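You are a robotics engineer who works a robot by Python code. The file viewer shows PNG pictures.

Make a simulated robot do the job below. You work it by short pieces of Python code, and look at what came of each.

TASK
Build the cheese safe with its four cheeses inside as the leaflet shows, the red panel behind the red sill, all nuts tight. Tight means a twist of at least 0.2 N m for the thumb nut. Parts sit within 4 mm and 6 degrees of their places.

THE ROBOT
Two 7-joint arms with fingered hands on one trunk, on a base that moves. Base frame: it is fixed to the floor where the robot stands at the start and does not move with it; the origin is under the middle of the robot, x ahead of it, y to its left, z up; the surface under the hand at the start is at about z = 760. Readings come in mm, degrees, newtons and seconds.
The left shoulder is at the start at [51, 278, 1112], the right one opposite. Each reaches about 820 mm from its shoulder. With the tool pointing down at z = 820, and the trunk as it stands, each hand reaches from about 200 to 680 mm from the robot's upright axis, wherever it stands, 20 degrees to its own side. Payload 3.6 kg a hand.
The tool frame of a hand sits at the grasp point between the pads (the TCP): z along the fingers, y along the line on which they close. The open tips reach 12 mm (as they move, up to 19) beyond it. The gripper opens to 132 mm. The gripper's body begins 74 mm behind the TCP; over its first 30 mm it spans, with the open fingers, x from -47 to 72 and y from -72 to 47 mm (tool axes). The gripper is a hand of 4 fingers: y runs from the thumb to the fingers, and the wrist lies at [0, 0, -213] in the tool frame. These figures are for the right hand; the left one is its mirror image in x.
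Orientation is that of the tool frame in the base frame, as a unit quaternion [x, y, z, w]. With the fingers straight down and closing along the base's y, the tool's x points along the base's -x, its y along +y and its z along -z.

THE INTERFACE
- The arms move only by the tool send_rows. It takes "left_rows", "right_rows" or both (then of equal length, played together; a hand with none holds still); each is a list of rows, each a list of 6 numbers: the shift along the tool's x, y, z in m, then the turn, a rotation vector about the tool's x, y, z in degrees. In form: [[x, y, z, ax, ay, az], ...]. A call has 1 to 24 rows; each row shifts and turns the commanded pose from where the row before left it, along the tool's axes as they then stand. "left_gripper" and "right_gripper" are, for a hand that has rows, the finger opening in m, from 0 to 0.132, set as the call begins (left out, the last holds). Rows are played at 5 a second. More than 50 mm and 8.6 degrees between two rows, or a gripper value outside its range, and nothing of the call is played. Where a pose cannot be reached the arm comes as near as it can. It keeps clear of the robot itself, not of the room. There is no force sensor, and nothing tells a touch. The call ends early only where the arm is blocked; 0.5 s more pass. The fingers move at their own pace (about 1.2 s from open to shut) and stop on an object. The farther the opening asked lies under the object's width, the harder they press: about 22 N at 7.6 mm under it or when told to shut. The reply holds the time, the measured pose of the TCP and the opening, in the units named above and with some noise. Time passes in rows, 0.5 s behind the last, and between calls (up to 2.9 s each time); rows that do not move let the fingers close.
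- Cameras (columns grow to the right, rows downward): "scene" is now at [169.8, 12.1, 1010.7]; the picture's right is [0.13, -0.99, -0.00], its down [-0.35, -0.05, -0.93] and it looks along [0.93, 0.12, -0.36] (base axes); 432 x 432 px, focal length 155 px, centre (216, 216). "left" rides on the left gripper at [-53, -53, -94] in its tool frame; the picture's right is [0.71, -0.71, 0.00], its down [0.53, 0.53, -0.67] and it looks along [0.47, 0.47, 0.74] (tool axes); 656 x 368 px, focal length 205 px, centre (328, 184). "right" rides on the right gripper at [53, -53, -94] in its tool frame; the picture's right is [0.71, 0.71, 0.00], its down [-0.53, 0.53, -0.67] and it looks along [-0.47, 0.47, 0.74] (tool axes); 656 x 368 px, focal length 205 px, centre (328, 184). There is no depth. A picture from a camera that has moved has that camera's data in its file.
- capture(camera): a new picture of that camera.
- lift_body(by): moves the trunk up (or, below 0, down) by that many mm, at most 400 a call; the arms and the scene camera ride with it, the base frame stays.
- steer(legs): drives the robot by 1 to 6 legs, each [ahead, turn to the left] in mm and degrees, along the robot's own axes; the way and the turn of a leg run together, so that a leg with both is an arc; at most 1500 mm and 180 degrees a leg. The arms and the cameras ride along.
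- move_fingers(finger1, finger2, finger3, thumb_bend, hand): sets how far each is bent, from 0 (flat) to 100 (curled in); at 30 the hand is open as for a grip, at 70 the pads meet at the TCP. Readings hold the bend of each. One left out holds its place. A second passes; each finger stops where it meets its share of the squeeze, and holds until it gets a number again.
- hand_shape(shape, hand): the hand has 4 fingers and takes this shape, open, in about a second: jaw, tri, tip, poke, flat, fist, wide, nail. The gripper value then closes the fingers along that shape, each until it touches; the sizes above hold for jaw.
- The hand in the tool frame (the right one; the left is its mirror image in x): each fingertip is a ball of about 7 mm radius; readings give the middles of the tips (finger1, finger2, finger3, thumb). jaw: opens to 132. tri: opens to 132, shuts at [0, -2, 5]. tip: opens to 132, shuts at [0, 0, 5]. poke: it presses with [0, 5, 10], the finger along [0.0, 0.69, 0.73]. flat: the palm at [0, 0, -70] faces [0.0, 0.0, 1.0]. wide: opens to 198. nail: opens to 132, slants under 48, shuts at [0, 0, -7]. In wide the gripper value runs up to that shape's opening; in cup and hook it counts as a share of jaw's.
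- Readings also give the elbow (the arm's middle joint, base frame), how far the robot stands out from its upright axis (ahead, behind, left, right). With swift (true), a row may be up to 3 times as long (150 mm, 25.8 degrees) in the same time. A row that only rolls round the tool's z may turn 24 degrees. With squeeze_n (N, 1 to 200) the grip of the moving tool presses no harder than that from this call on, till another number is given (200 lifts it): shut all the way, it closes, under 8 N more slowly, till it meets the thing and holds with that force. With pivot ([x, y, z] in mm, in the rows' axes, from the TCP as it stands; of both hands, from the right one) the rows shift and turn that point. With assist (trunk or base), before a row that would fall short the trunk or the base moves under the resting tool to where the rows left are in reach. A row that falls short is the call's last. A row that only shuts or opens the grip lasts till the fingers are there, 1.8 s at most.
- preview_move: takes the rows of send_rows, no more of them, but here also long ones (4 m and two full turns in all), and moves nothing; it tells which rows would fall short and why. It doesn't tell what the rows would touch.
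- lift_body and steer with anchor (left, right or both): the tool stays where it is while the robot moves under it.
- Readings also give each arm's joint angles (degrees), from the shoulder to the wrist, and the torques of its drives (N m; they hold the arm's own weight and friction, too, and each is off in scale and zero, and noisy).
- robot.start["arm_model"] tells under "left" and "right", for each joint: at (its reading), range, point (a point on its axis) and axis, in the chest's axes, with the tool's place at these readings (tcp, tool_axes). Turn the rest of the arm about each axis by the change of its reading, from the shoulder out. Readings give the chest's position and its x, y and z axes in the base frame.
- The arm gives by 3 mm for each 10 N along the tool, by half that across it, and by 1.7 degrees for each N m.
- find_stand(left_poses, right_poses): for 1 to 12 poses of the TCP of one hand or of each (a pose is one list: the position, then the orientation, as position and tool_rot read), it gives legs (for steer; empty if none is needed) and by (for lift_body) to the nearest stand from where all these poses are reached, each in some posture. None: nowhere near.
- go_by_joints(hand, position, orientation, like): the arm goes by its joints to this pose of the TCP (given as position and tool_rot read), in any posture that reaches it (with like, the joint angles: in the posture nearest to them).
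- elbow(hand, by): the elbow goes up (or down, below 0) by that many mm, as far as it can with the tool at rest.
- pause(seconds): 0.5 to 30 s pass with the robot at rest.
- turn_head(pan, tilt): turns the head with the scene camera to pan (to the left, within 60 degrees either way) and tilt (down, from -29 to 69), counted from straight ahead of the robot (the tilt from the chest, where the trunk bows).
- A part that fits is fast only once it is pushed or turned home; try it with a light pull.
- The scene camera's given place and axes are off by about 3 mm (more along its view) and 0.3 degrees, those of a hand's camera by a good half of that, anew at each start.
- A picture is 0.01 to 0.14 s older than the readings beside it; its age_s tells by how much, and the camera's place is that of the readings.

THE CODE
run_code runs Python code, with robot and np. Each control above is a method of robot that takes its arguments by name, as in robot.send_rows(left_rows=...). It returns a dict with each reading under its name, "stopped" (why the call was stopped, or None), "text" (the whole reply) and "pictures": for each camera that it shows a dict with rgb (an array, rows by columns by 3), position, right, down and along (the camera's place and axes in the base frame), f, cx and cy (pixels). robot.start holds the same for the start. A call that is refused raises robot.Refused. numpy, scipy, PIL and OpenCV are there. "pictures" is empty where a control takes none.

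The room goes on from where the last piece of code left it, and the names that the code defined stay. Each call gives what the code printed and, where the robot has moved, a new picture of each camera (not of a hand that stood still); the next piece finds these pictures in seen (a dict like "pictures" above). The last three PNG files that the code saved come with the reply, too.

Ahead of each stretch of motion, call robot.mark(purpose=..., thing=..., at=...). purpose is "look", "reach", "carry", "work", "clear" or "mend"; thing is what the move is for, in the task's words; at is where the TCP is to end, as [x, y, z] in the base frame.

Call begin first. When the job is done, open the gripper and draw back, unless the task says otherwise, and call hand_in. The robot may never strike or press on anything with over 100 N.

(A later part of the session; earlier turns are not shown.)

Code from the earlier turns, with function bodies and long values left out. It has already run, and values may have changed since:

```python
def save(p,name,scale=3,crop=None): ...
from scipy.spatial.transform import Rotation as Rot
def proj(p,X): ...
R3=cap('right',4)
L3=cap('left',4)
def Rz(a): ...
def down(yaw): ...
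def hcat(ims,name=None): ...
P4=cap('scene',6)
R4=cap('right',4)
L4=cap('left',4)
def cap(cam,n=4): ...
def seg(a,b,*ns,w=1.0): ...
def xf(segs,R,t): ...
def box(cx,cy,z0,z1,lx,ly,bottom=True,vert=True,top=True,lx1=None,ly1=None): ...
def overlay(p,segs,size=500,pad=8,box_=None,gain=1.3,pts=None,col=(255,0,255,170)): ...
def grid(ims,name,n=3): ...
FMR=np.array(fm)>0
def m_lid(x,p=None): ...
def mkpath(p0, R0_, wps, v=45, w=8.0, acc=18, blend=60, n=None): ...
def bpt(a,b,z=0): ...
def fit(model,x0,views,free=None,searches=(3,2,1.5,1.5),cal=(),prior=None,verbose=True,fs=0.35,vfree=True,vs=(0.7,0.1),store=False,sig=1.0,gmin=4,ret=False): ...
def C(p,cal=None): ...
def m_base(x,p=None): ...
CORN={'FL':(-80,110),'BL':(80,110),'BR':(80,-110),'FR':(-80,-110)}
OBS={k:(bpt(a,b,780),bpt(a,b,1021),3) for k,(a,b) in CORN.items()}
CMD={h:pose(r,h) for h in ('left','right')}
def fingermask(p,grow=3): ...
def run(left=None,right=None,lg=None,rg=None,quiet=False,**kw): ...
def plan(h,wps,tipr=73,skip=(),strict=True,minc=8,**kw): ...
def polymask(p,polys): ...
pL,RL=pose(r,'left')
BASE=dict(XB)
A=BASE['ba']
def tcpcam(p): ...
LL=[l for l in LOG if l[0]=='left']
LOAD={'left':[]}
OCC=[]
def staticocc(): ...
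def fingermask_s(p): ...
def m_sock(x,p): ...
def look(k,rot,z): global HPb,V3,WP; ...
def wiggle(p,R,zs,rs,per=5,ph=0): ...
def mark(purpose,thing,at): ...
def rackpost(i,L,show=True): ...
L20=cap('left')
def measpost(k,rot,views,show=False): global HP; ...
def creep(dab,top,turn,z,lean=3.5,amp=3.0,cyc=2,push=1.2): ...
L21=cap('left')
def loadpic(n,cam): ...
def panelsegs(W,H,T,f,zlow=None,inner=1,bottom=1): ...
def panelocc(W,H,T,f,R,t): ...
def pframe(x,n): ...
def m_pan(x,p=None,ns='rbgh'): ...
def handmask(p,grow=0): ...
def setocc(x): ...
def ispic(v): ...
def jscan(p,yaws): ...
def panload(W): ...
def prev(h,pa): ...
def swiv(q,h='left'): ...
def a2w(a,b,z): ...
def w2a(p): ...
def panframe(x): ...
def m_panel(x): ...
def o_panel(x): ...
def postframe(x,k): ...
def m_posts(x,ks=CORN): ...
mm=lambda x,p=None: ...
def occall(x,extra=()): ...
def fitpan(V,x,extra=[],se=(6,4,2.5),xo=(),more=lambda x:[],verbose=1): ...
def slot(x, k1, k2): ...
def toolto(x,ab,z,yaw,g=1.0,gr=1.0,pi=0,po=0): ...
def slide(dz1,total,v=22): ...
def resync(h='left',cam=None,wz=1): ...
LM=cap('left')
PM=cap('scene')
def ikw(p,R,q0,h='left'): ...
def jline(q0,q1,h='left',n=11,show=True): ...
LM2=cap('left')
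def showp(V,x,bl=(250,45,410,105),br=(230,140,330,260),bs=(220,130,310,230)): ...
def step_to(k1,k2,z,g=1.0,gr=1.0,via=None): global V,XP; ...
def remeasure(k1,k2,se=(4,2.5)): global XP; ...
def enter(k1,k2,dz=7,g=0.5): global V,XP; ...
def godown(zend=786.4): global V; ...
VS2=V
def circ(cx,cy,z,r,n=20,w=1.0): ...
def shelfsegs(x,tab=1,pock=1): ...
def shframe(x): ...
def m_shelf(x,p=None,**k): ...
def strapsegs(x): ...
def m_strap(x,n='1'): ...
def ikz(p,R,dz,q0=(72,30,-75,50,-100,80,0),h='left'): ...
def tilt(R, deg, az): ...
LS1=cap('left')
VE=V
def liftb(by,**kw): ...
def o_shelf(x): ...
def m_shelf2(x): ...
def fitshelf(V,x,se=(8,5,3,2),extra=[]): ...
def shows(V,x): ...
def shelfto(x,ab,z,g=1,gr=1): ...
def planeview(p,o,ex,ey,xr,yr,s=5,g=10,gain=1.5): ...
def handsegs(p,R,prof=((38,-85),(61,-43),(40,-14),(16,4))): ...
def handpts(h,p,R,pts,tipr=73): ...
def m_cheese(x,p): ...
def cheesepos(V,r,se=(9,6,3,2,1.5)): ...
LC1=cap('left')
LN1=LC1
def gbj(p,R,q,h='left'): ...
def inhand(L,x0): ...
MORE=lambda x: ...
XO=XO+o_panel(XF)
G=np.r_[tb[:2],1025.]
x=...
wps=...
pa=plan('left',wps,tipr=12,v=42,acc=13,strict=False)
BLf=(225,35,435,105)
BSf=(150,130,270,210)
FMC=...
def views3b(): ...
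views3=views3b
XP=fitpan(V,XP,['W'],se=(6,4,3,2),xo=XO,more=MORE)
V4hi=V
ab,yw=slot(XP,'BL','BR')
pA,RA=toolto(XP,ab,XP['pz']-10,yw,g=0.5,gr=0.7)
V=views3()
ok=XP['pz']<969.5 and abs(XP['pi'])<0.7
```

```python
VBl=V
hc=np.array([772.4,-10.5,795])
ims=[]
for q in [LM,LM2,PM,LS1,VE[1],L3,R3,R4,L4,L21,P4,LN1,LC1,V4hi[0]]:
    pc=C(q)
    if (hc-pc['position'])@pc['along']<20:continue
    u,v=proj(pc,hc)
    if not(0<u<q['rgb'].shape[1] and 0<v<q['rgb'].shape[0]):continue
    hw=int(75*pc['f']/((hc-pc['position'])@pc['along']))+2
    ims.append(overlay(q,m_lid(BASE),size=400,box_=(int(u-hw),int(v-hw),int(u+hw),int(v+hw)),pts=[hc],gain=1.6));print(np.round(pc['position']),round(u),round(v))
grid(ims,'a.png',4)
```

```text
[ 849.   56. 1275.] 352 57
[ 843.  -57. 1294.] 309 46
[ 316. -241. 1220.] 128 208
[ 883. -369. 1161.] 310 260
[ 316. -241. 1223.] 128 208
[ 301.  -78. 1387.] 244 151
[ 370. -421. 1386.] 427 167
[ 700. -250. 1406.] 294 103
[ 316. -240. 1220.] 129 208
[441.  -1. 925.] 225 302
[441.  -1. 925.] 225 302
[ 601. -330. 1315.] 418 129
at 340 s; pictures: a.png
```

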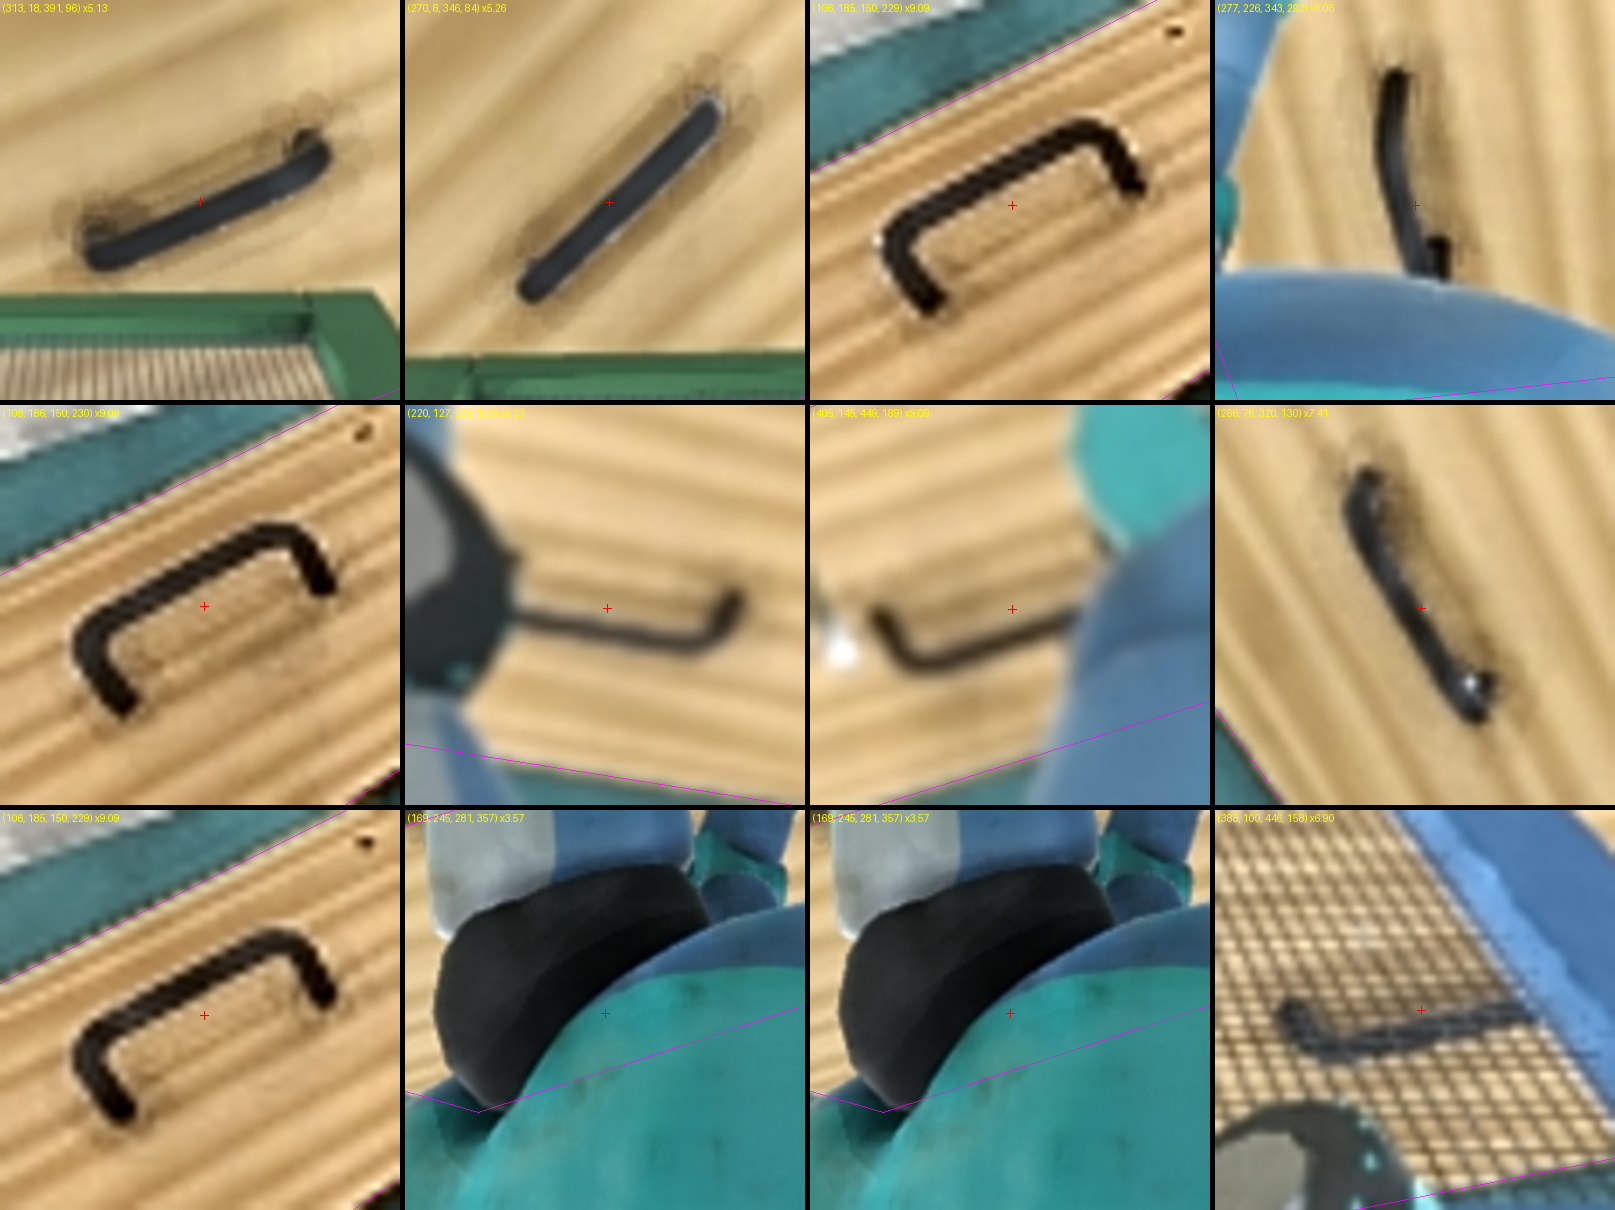

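```python
def tube(a,b,r,p,w=1.0):
    a=np.array(a,float);b=np.array(b,float);ax=(b-a)/np.linalg.norm(b-a);v=(a+b)/2-C(p)['position'];v-=ax*(v@ax);n=np.cross(ax,v);n/=np.linalg.norm(n)
    return [seg(a+s*r*n,b+s*r*n,w=w) for s in (-1,1)]
def lframe(x): return Rot.from_rotvec(np.radians([x['ltx'],x['lty'],0])).as_matrix()@Rz(x['la']),np.array([x['lx'],x['ly'],x['lz']])
def m_lid2(x,p,handle=1,held=0,holes=1):
    R,t_=lframe(x);s=box(0,0,-x['lt'],0,x['ll'],x['lw'],bottom=bool(held),vert=bool(held))
    if holes:
        for a in (-1,1):
            for b in (-1,1):s+=circ(a*x['ha'],b*x['hb'],0,x['hh'],10)
    s=xf(s,R,t_)
    if handle:
        W_=lambda *v:t_+R@np.array(v,float)
        s+=tube(W_(0,-x['hl']+16,x['hz']),W_(0,x['hl']-16,x['hz']),x['hr'],p)
        for b in (-1,1):s+=tube(W_(0,b*x['hl'],4),W_(0,b*x['hl'],x['hz']-14),x['hr'],p)
    return s
def o_lid(x):
    R,t_=lframe(x);return [(R,t_-R[:,2]*x['lt']/2,(x['ll']/2-.4,x['lw']/2-.4,x['lt']/2-.3))]
LD=dict(lx=772.4,ly=-10.5,lz=771.4,la=32.8,ltx=0,lty=0,lt=10,ll=221,lw=280.6,ha=80,hb=110,hh=4.2,hl=48,hz=40,hr=5.5)
VL=[LM,LM2,PM,LS1,VE[1],R3,R4,L4,L20,V4hi[1],VBl[1]]
for q in VL:
    if 'mask' not in q: q['mask']=fingermask(q) if q['cam']=='left' else FMR if q['cam']=='right' else fingermask_s(q)
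OCC[:]=staticocc()+XO
LD=fit(lambda x,p:m_lid2(x,p),LD,VL,free=['lx','ly','lz','la','ll','lw','ha','hb','hh','hl','hz','hr'],searches=(3,2.5,2,1.5),prior={'lz':1.5,'ha':1,'hb':1})
grid([overlay(q,m_lid2(LD,q),size=600) for q in (LM,LM2,VE[1],LS1,L4,L20)],'a.png',3)
```

```text
lx=772.64(0.51), ly=-10.61(0.48), lz=771.87(0.75), la=32.93(0.08), ll=221.52(0.39), lw=280.83(0.45), ha=80.33(0.35), hb=110.06(0.37), hh=3.86(0.25), hl=44.83(0.54), hz=39.98(0.50), hr=5.27(0.16)
  res [(196, 0.08), (191, 0.08), (181, 0.04), (106, 0.12), (180, 0.05), (109, 0.15), (62, 0.08), (272, 0.09), (154, 0.1), (180, 0.05), (179, 0.05)]
at 340 s; pictures: a.png
```

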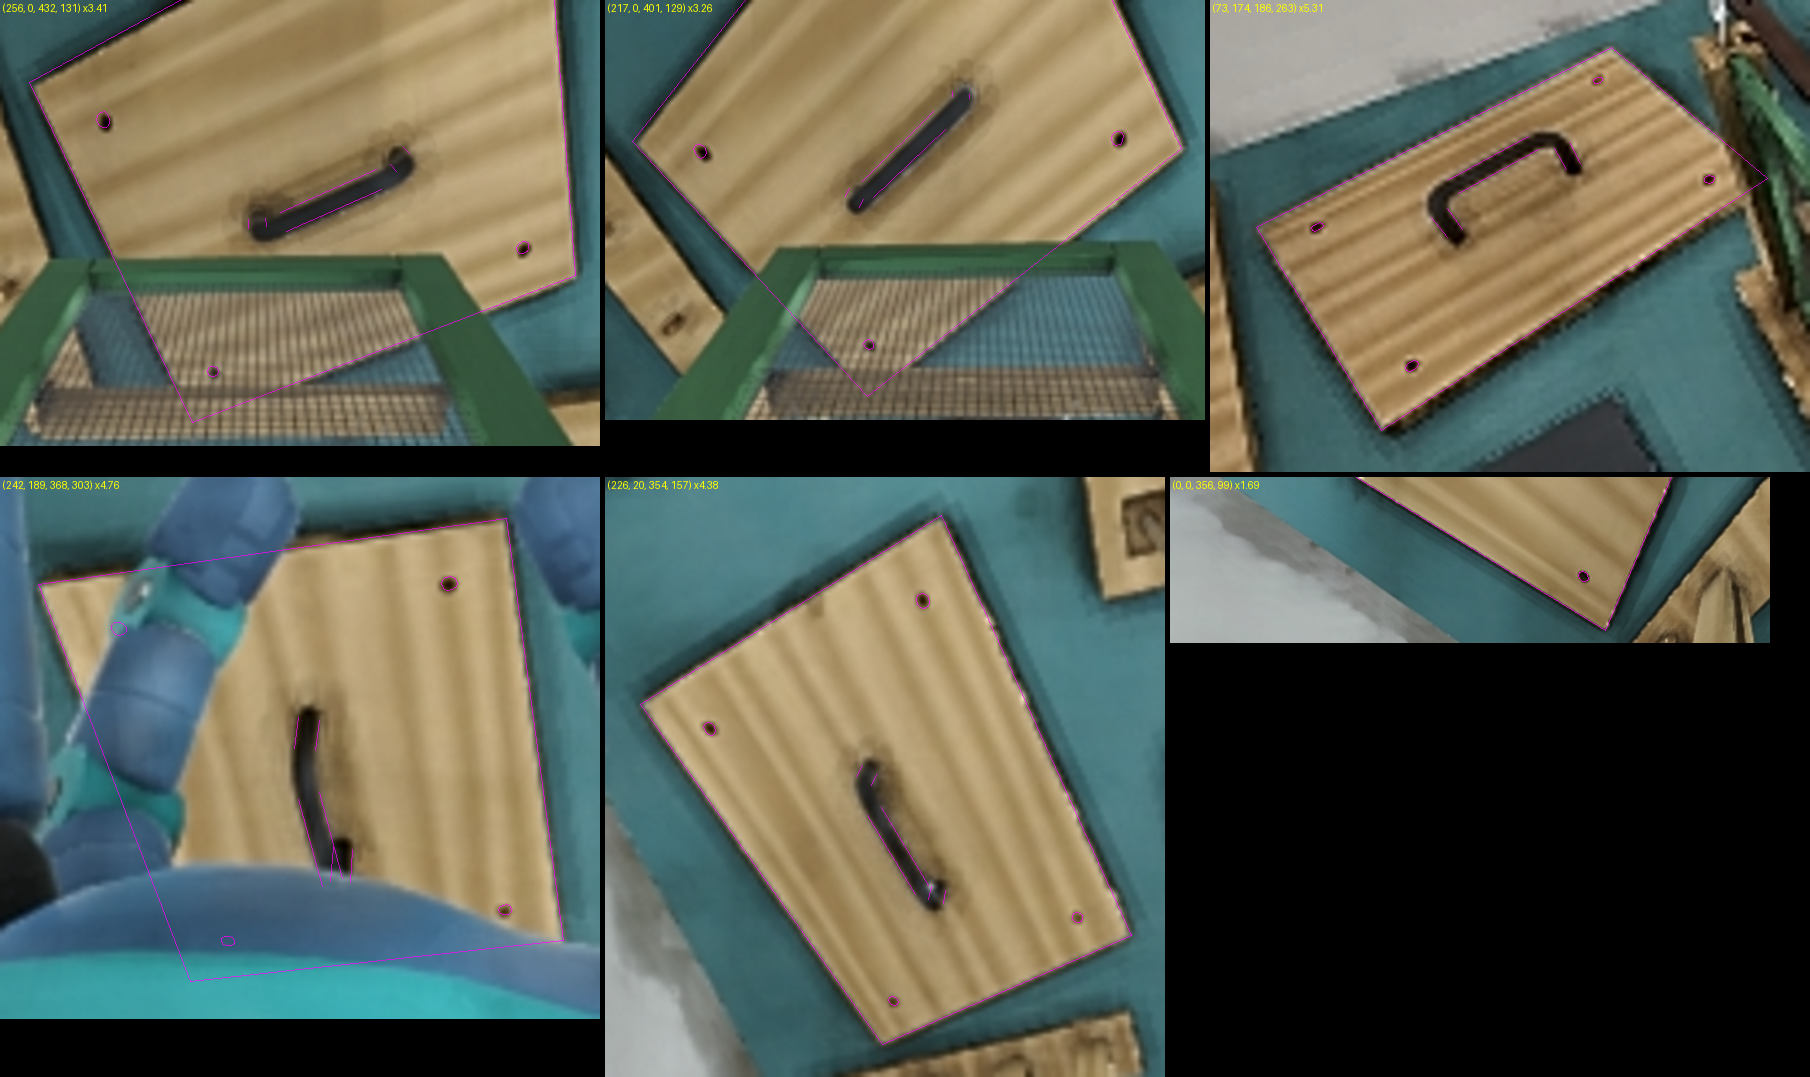

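```python
def rodxy(x,k):
    a,b=CORN[k];t=np.radians(x['dy']);return bpt(a+x['da']-t*b+x[k+'ra'],b+x['db']+t*a+x[k+'rb'])
def m_rods(x,p,z0=985,z1=1018,ks=CORN):
    s=[]
    for k in ks:
        c=rodxy(x,k);s+=tube(np.r_[c[:2],max(z0,1000)],np.r_[c[:2],z1],x['rr'],p)
        if z0<996:s+=tube(np.r_[c[:2],z0],np.r_[c[:2],996],x['r0'],p)
    return s
RD=dict(da=0.3,db=-0.1,dy=0.1,rr=3.0,r0=2.7,**{k+n:0. for k in CORN for n in ('ra','rb')})
VR=VBl+VS2+[VE[1],VE[2],V4hi[2]]
OCC[:]=[(R_,c,(12.5,12.5,h[2])) if h[2]==100 else (R_,c,h) for R_,c,h in staticocc()]+XO
RD=fit(lambda x,p:m_base(BASE)+m_posts(XP)+m_rods(x,p),RD,VR,searches=(3,2,1.5,1.5),prior={**{k+n:.3 for k in CORN for n in ('ra','rb')},'r0':.3,'rr':.3})
ims=[]
for q in (VBl[0],VS2[0],VBl[1],VBl[2]):
    for k in CORN:
        c=np.r_[rodxy(RD,k)[:2],1005];pc=C(q);d=(c-pc['position'])@pc['along']
        if d<15:continue
        u,v=proj(pc,c);hw=int(30*pc['f']/d)+2
        if 0<u<q['rgb'].shape[1] and 0<v<q['rgb'].shape[0]:ims.append(overlay(q,m_rods(RD,q,ks=[k])+xf(circ(0,0,1021.5,3,10),np.eye(3),np.r_[c[:2],0]),size=330,box_=(int(u-hw),int(v-hw),int(u+hw),int(v+hw))))
grid(ims,'a.png',4)
```

```text
da=-0.43(0.21), db=0.09(0.21), dy=-0.07(0.09), rr=2.96(0.05), r0=2.67(0.08), FLra=0.03(0.26), FLrb=-0.08(0.24), BLra=-0.10(0.27), BLrb=0.09(0.25), BRra=0.14(0.25), BRrb=-0.19(0.23), FRra=-0.07(0.25), FRrb=0.19(0.24)
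  res [(1157, 0.25), (656, 0.23), (1026, 0.32), (542, 0.28), (650, 0.2), (1066, 0.3), (669, 0.2), (1079, 0.3), (1029, 0.26)]
at 340 s; pictures: a.png
```

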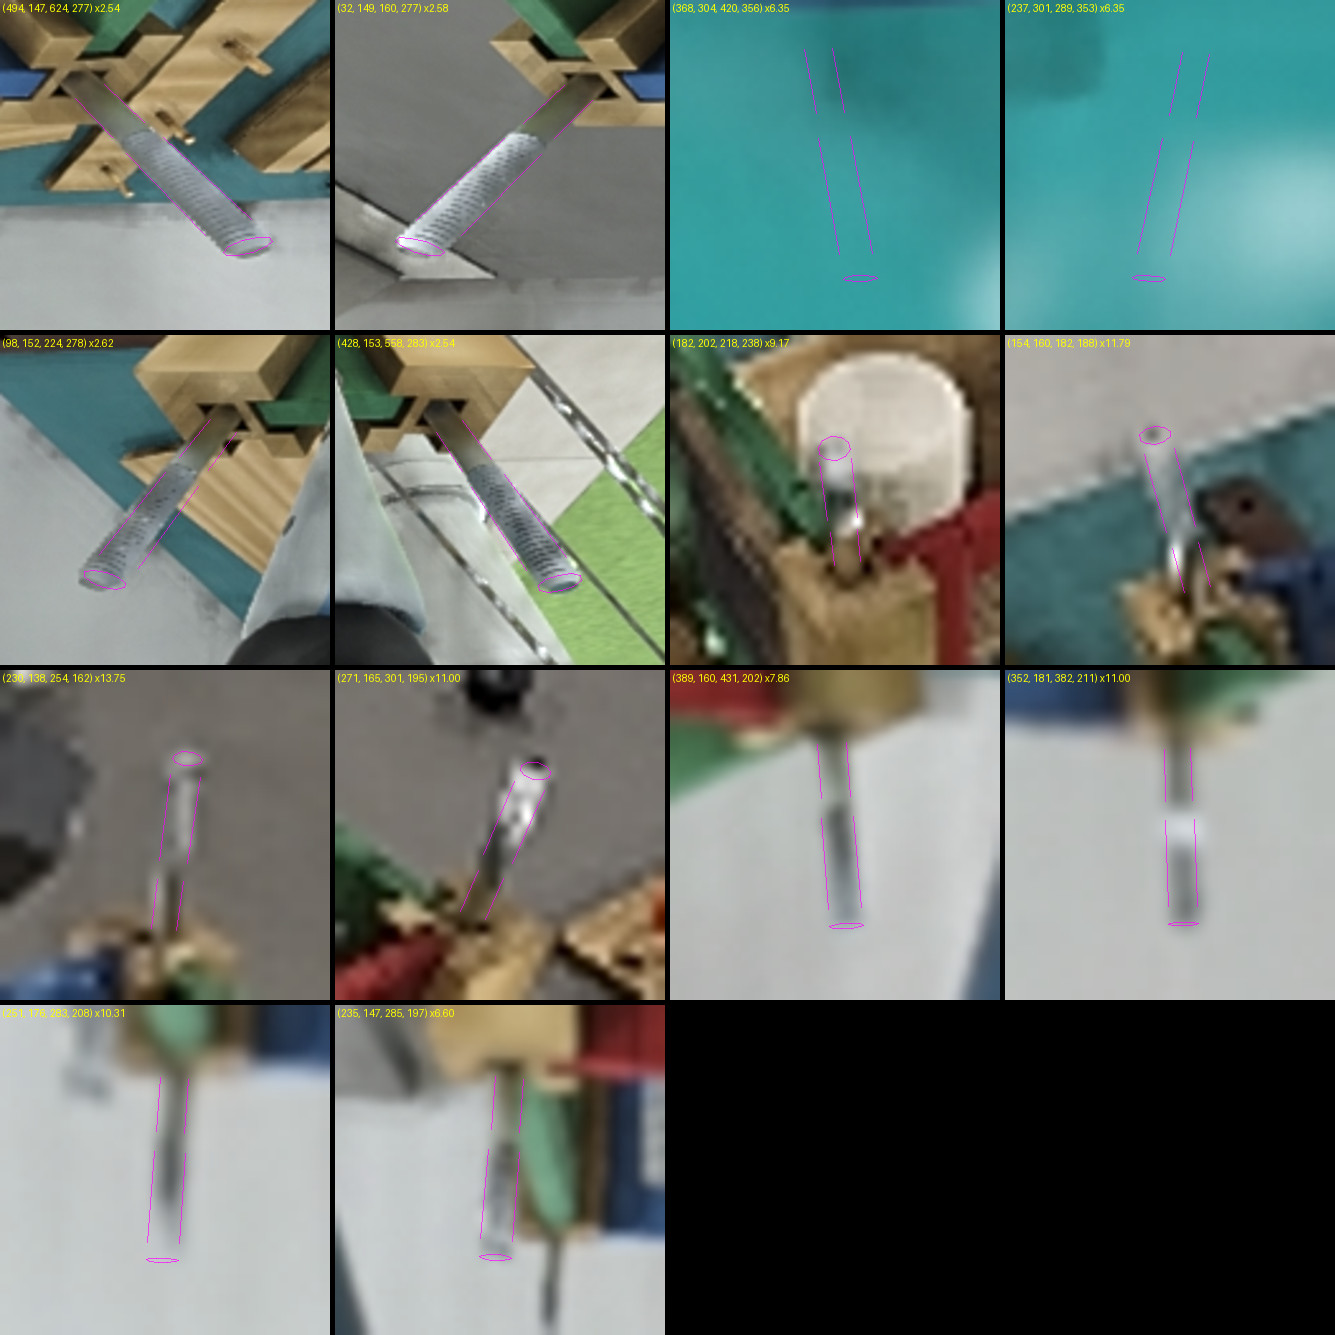

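```python
RD.update(da=-0.15,db=0.05,dy=-0.03,**{k+n:0. for k in CORN for n in ('ra','rb')})
XB=dict(XP,pa=80.5,pz=787,pi=0,po=0);XO=XO+o_panel(XB)
p0,R0_=CMD['left']
run([(p0-[0,0,1.0],R0_)],quiet=True)
mark('clear','blue panel',np.r_[p0[:2],1040])
run([CMD['left']],lg=44,quiet=True)
LOAD['left']=[];OBS['blue']=(bpt(80,-100,976),bpt(80,100,976),4)
p0,R0_=CMD['left'];RL=down(LD['la']-135);G=np.array([LD['lx'],LD['ly'],850.])
wps=[(p0+[0,0,25],None,16,0),(np.r_[p0[:2]+[10,4],1050],None,30,30),([770,-170,1040],down(-110),None,70),(np.r_[G[:2]-[0,10],920],RL,None,40),(G,None,25)]
pa=plan('left',wps,tipr=29,skip=('blue','lidhandle'))
mark('reach','lid',G)
r=run(pa)
V=views3();VF=V;LL=V[0];LL['mask']=fingermask(LL,4)
OCC[:]=[]
x=fit(lambda x,p:m_lid2(x,p),LD,[LL],free=['lx','ly','lz','la'],searches=(6,4,2,1.5),vfree=False)
overlay(LL,m_lid2(x,LL),size=1300,box_=(0,0,656,368)).save('a.png');print(tcpcam(LL)[0])
save(V[1],'b.png',2)
```

```text
Traceback (most recent call last):
  File "code182", line 8, in <module>
    p0,R0_=CMD['left'];RL=down(LD['la']-135);G=np.array([LD['lx'],LD['ly'],850.])
                          ~~~~^^^^^^^^^^^^^^
  File "code8", line 39, in down
    def down(yaw): return Rz(yaw)@RD
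                          ~~~~~~~^~~
ValueError: matmul: Input operand 1 does not have enough dimensions (has 0, gufunc core with signature (n?,k),(k,m?)->(n?,m?) requires 1)
at 342 s; pictures: scene, left
```

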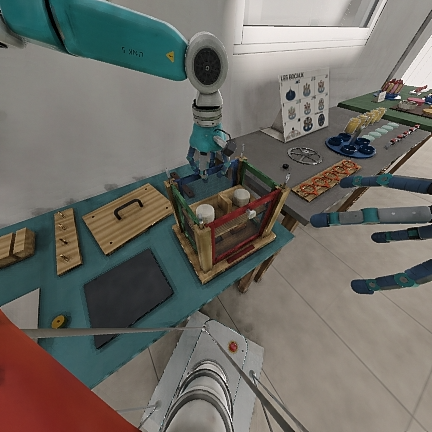

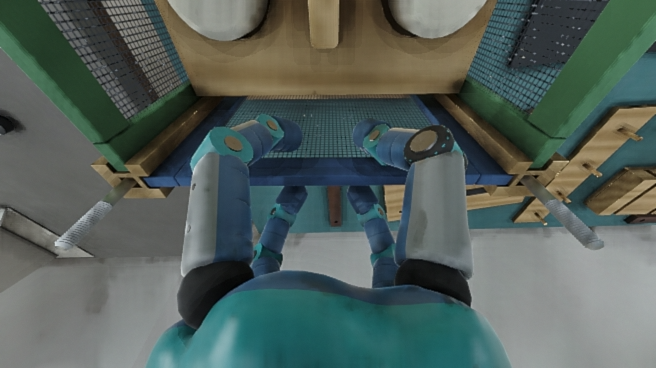

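```python
ROD=RD;RD=np.diag([-1.,1,-1])
print(np.round(down(-117),2),np.round(CMD['left'][1],2))
p0,R0_=CMD['left'];RL=down(LD['la']-135);G=np.array([LD['lx'],LD['ly'],850.])
wps=[(p0+[0,0,25],None,16,0),(np.r_[p0[:2]+[10,4],1050],None,30,30),([770,-170,1040],down(-110),None,70),(np.r_[G[:2]-[0,10],920],RL,None,40),(G,None,25)]
pa=plan('left',wps,tipr=29,skip=('blue','lidhandle'))
mark('reach','lid',G)
r=run(pa)
V=views3();VF=V;LL=V[0];LL['mask']=fingermask(LL,4)
OCC[:]=[]
x=fit(lambda x,p:m_lid2(x,p),LD,[LL],free=['lx','ly','lz','la'],searches=(6,4,2,1.5),vfree=False)
overlay(LL,m_lid2(x,LL),size=1300,box_=(0,0,656,368)).save('a.png');print(tcpcam(LL)[0])
save(V[1],'b.png',2)
```

```text
[[ 0.5  0.9  0. ]
 [ 0.9 -0.5  0. ]
 [ 0.   0.  -1. ]] [[ 0.5  0.9  0. ]
 [ 0.9 -0.5  0. ]
 [ 0.   0.  -1. ]]
left 16 rows; ik err 0.3 end q [  33.2   69.   -72.2   82.  -103.2   50.  -131.2] elbow [ 642.3  164.4 1253.2] near {}
t=345.3 left pos [774.6  -9.2 850.1] yaw -102.09 err [2.  1.4 0.1] [0.02, 0.16, -0.02] gap 43.6 stopped None
   q [33.0, 69.4, -71.9, 82.4, -103.2, 50.2, -131.3] elbow [643.9, 165.4, 1253.8] chest [180.8, -174.4, 1348.3] tq [8.09, 9.68, 5.57, 1.55, -0.25, 0.04, 0.06]
lx=774.72(0.14), ly=-11.19(0.15), lz=770.09(0.10), la=32.95(0.16)
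  res [(225, 0.08)]
[775.5 -10.6 848.2]
at 345 s; pictures: scene, left, a.png, b.png
```

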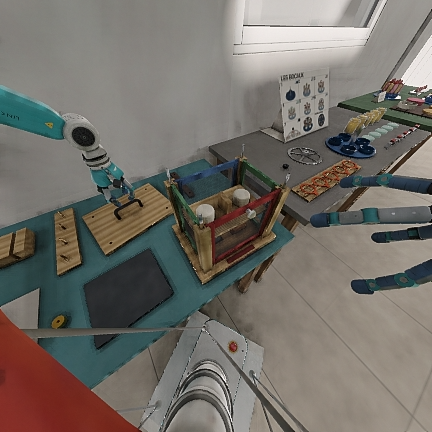

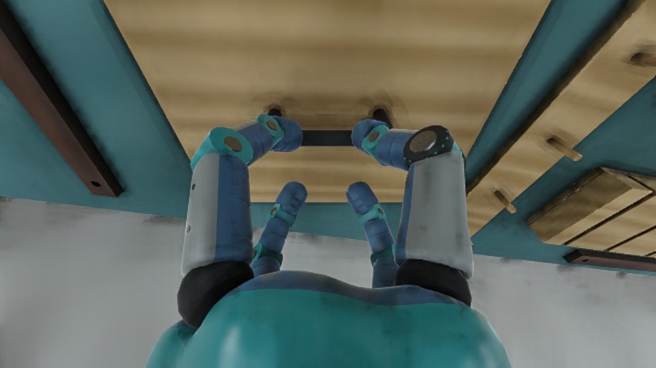

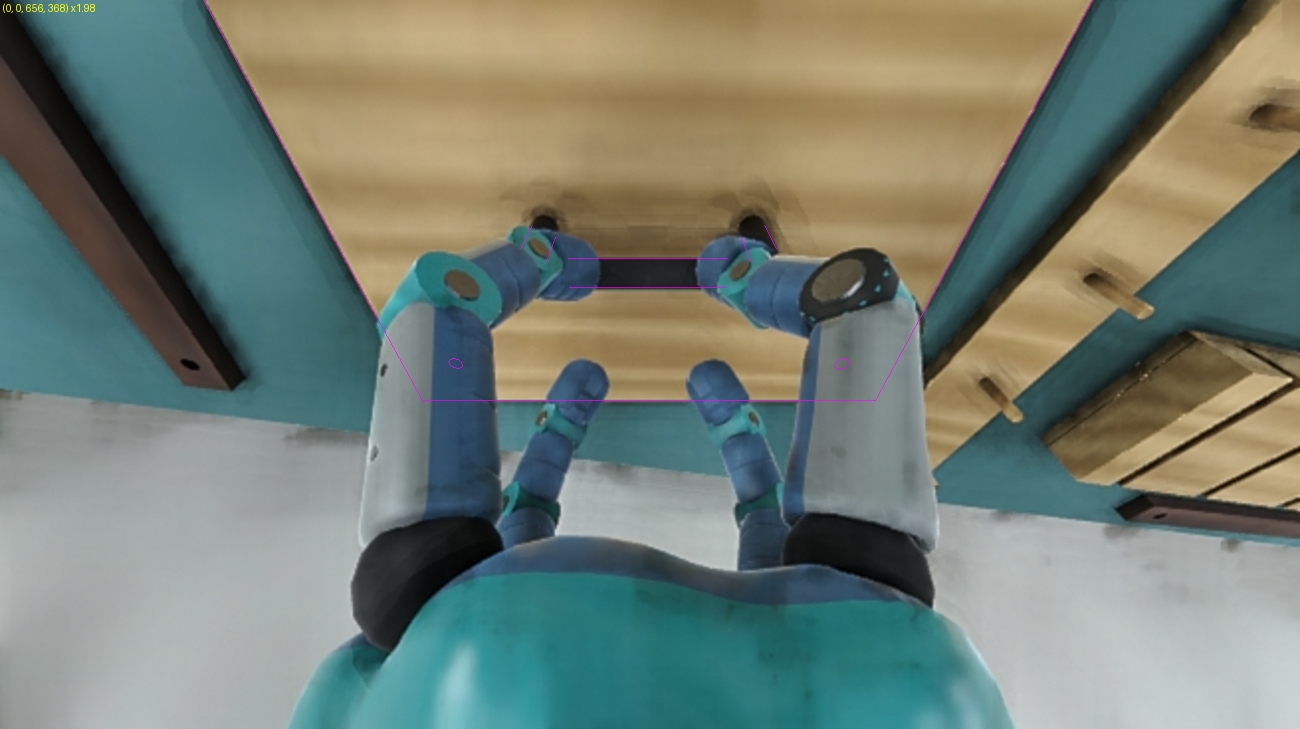

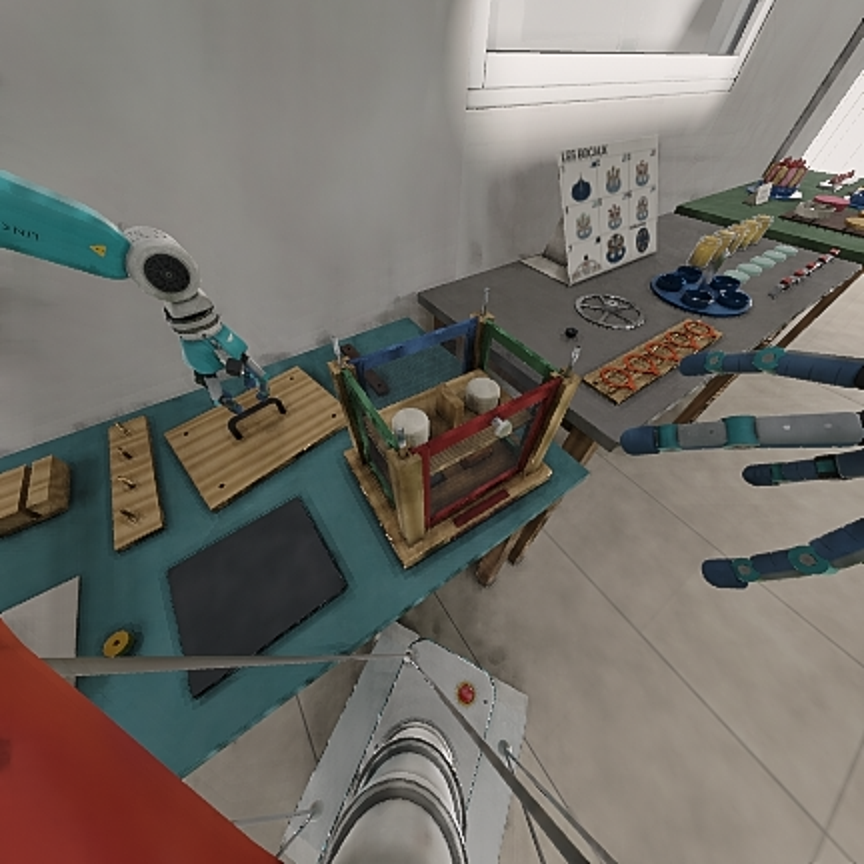

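```python
p0,R0_=CMD['left'];tgt=p0+[-0.8,-0.6,-37.2]
mark('reach','lid',tgt)
run(mkpath(p0,R0_,[(tgt,None,15)],acc=10),quiet=True)
r=run([(tgt,R0_)],lg=9)
print(r['left_fingertips'],r['left_bend'])
LK=['lx','ly','lz','la','ltx','lty']
L=cap('left');L['mask']=FMC
x0=fit(lambda x,p:m_lid2(x,p,holes=0),dict(x),[L],free=LK,searches=(6,4,2,1.5),vfree=False);print(tcpcam(L)[0])
TL=bpt(-0.15,0.05,1021.5+12+10+41)
mark('carry','lid',TL)
r=run(mkpath(tgt,R0_,[(tgt+[0,0,25],None,8)],acc=5))
print(r['left_fingertips'],r['left_bend'])
L=cap('left');L['mask']=FMC
x1=fit(lambda x,p:m_lid2(x,p,holes=0),dict(x0,lz=x0['lz']+23),[L],free=LK,searches=(12,8,4,2,1.5),vfree=False);print(tcpcam(L)[0])
overlay(L,m_lid2(x1,L),size=1300,box_=(0,0,656,368)).save('a.png')
```

```text
t=348.5 left pos [772.3 -11.1 813.6] yaw -102.09 err [0.5 0.1 0.8] [0.18, 0.14, -0.02] gap 13.4 stopped None
   q [31.8, 63.8, -72.7, 74.9, -103.7, 47.5, -133.7] elbow [640.5, 151.6, 1227.7] chest [181.3, -174.3, 1348.2] tq [10.35, 9.75, 6.35, 0.99, -0.1, 0.12, -0.02]
[[-5.1, -0.1, 0.2], [0.1, 5.0, 0.5], [6.6, -0.1, 0.9], [0.5, -7.4, 2.0]] [73.0, 72.0, 72.0, 67.0]
lx=775.30(26.61), ly=-6.80(1.66), lz=773.76(3.08), la=27.91(2.24), ltx=2.53(5.47), lty=-0.66(3.81)
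  res [(25, 0.17)]
[774.1 -10.2 812.5]
t=350.8 left pos [772.5 -11.4 837.7] yaw -102.09 err [ 0.7 -0.2 -0.1] [0.18, 0.14, -0.02] gap 10.4 stopped None
   q [32.5, 67.6, -72.3, 80.5, -103.9, 49.3, -131.3] elbow [641.0, 160.9, 1240.9] chest [181.3, -174.3, 1348.2] tq [9.81, 10.08, 6.45, 1.52, -0.19, 0.07, 0.03]
[[-8.0, -0.4, 2.4], [-0.1, 8.4, 3.6], [9.8, -0.3, 3.3], [0.1, -11.5, 4.2]] [70.0, 69.0, 69.0, 67.0]
lx=777.11(29.19), ly=-5.03(3.20), lz=805.58(2.76), la=27.55(0.22), ltx=-3.27(4.91), lty=2.87(2.56)
  res [(180, 0.06)]
[773.2 -12.6 836.4]
at 351 s; pictures: scene, left, a.png
```

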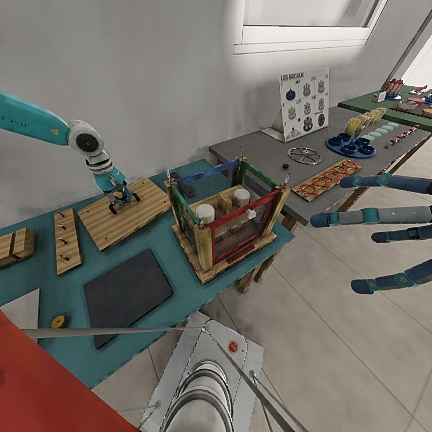

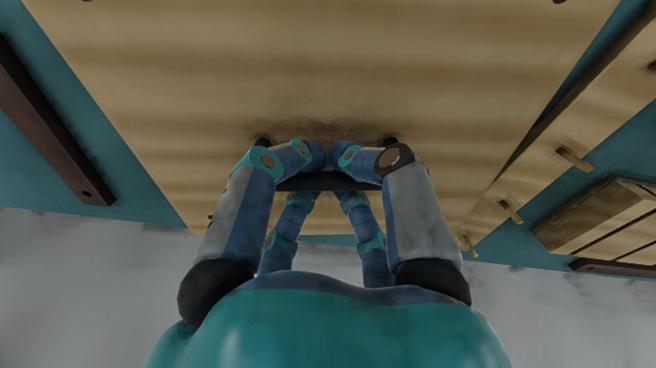

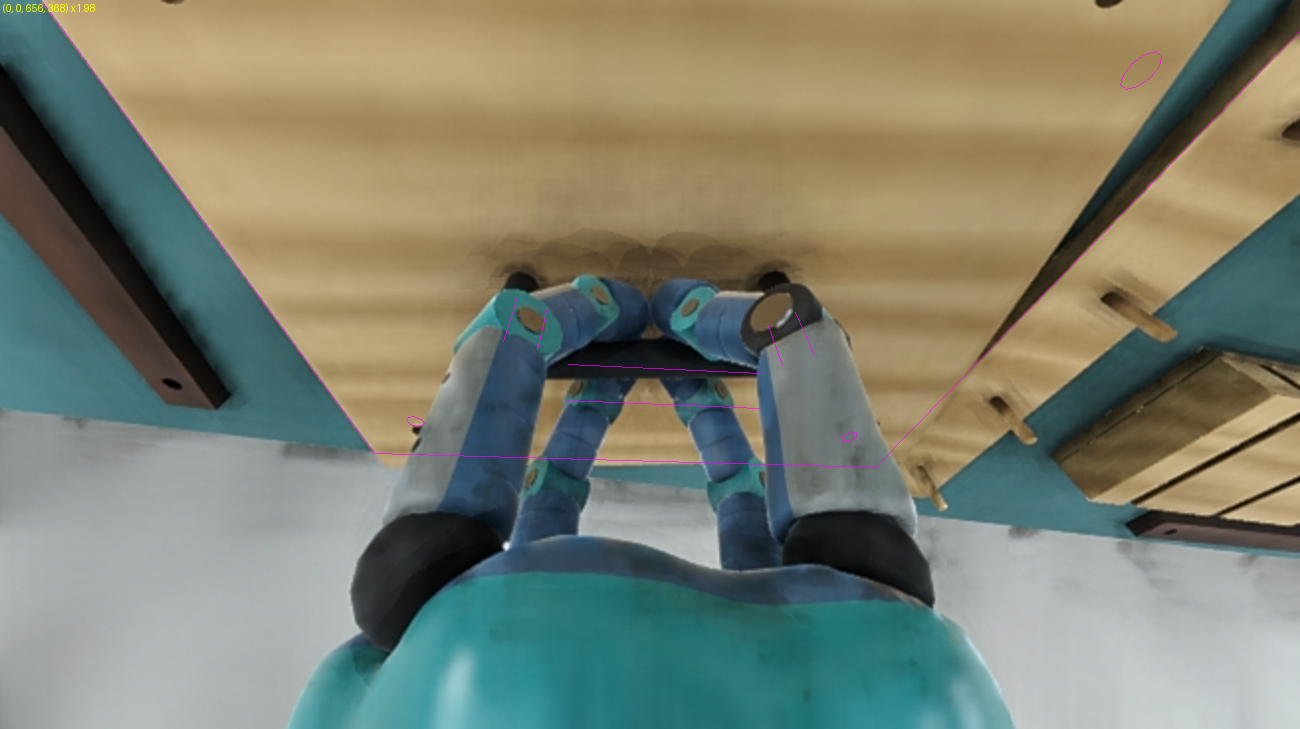

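```python
FML2=polymask(L,[[(222,182),(245,145),(290,136),(322,140),(345,138),(400,141),(418,160),(445,205),(475,300),(520,368),(135,368),(172,295),(200,222)]])
def fitlid(V,x,se=(10,7,4,2),reg=True,verbose=1,extra=[]):
    V[0]['mask']=FML2
    for v in V:v['vs']=(1.5,0.15)
    def oc(x):OCC[:]=[(R_,c,(12.5,12.5,h[2])) if h[2]==100 else (R_,c,h) for R_,c,h in staticocc()]+XO+o_lid(x)
    stat=lambda p:[] if p['cam']=='left' and not reg=='all' else m_base(BASE)+m_posts(XP)+m_rods(ROD,p)
    oc(x);fit(lambda y,p:stat(p),{},V[1:],free=[],searches=(4,2.5,1.5),store=True,verbose=0)
    x=fit(lambda y,p:m_lid2(y,p,held=1),x,V,free=LK,searches=se,vfree=False,verbose=0);oc(x)
    x=fit(lambda y,p:stat(p)+m_lid2(y,p,held=1),x,V,free=LK+extra,searches=(2.5,2,1.5),store=True,verbose=verbose,prior={'lt':1.5})
    R,t_=lframe(x);print('in safe frame',np.round(w2a(t_-R[:,2]*x['lt']),2),'yaw',round(x['la']-A,2),'tilt about a,b',np.round(Rz(-A)@[x['ltx'],x['lty'],0],2)[:2])
    return x
V=views3()
LX=fitlid(V,dict(LD,lx=773,ly=-11.5,lz=799,la=32.9))
hcat([overlay(V[0],m_lid2(LX,V[0],held=1),size=900,box_=(0,0,656,368)),overlay(V[1],m_lid2(LX,V[1],held=1),size=500,box_=(60,160,190,270))],'a.png')
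pt,Rt=tcpcam(V[0]);R_,t_=lframe(LX);print('bar in tool',Rt.T@(t_+R_[:,2]*40-pt))
```

```text
lx=772.61(1.11), ly=-10.05(0.96), lz=802.57(1.10), la=32.72(0.16), ltx=-0.84(0.31), lty=-1.32(0.25)
  res [(190, 0.04), (811, 0.2), (987, 0.31)]
in safe frame [267.4 247.9 792.6] yaw 13.91 tilt about a,b [-1.2 -1. ]
bar in tool [ 2.  -1.3 -6.3]
at 351 s; pictures: a.png
```

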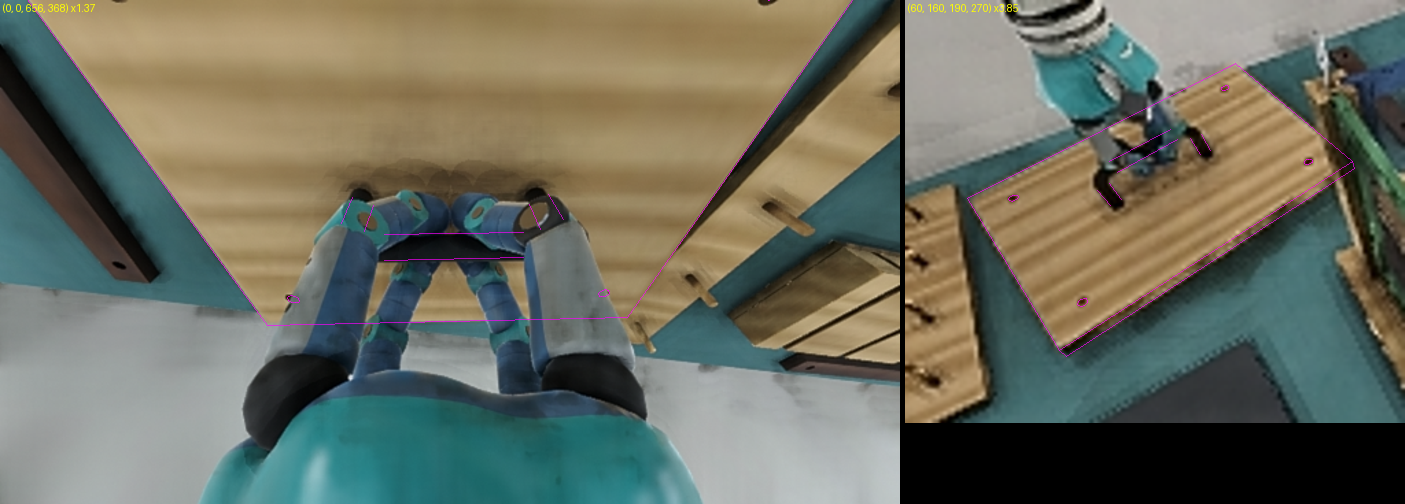

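```python
p0,R0_=CMD['left'];dy=A-LX['la']
TL=bpt(-0.15,0.05,1034+43.7)
R_,t_=lframe(LX);offs=(t_-R_[:,2]*10)-pt;print(offs)
TL[:2]-=(Rz(dy)@offs)[:2]
LOAD['left']=[tuple(R0_.T@(Rz(LX['la'])@[i*104,j*134,-38]))+(7,) for i in (-1,-.5,0,.5,1) for j in (-1,-.75,-.5,0,.5,.75,1)]
wps=[(np.r_[p0[:2]+[8,-12],1096],(Rz(dy*.3)@R0_,dy*.3),None,45),(np.r_[TL[:2],1096],(Rz(dy)@R0_,dy*.7),None,12),(TL,None,10)]
pa=plan('left',wps,tipr=12,v=32,acc=7,skip=('lidhandle',),minc=7)
mark('carry','lid',TL)
r=run(pa);print(r['left_fingertips'])
V=views3()
LX=fitlid(V,dict(LX,lx=BASE['bx'],ly=BASE['by'],lz=1044,la=A),extra=['lt'])
def showl(V,x):
    m=lambda p:m_lid2(x,p,held=1)+m_rods(ROD,p)
    overlay(V[0],m(V[0]),size=1000,box_=(0,0,656,368)).save('a.png')
    overlay(V[1],m(V[1]),size=1000,box_=(140,115,320,245)).save('b.png')
    overlay(V[2],m(V[2]),size=1200,box_=(225,140,450,225)).save('c.png')
showl(V,LX)
```

```text
[  0.3   1.5 -43.7]
left 25 rows; ik err 0.1 end q [  69.4   40.6  -69.   102.5 -101.5   89.2  -94. ] elbow [ 680.1  -54.8 1300.6] near {'BL': (21, 'load', 24), 'FL': (23, 'load', 24), 'BR': (21, 'load', 24), 'FR': (22, 'load', 24)}
t=356.8 left pos [ 599.5 -331.9 1077.6] yaw -115.83 err [ 0.7  0.5 -0.1] [0.1, 0.06, 0.15] gap 9.1 stopped None
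   q [70.6, 41.3, -69.7, 103.4, -100.3, 88.8, -93.2] elbow [678.7, -54.1, 1304.2] chest [180.8, -174.9, 1344.2] tq [14.73, 4.4, 8.35, 2.2, -0.17, 0.02, 0.02]
[[-9.2, 0.3, 3.7], [-0.5, 10.3, 4.9], [10.5, 0.4, 5.3], [0.4, -12.2, 5.2]]
lx=599.54(0.47), ly=-332.21(0.33), lz=1041.98(0.28), la=19.56(0.12), ltx=-2.83(0.10), lty=-1.12(0.10), lt=11.21(0.24)
  res [(188, 0.07), (845, 0.2), (1321, 0.32)]
in safe frame [  -0.4   -1.6 1030.8] yaw 0.75 tilt about a,b [-3.  -0.1]
at 357 s; pictures: scene, left, a.png, b.png, c.png
```

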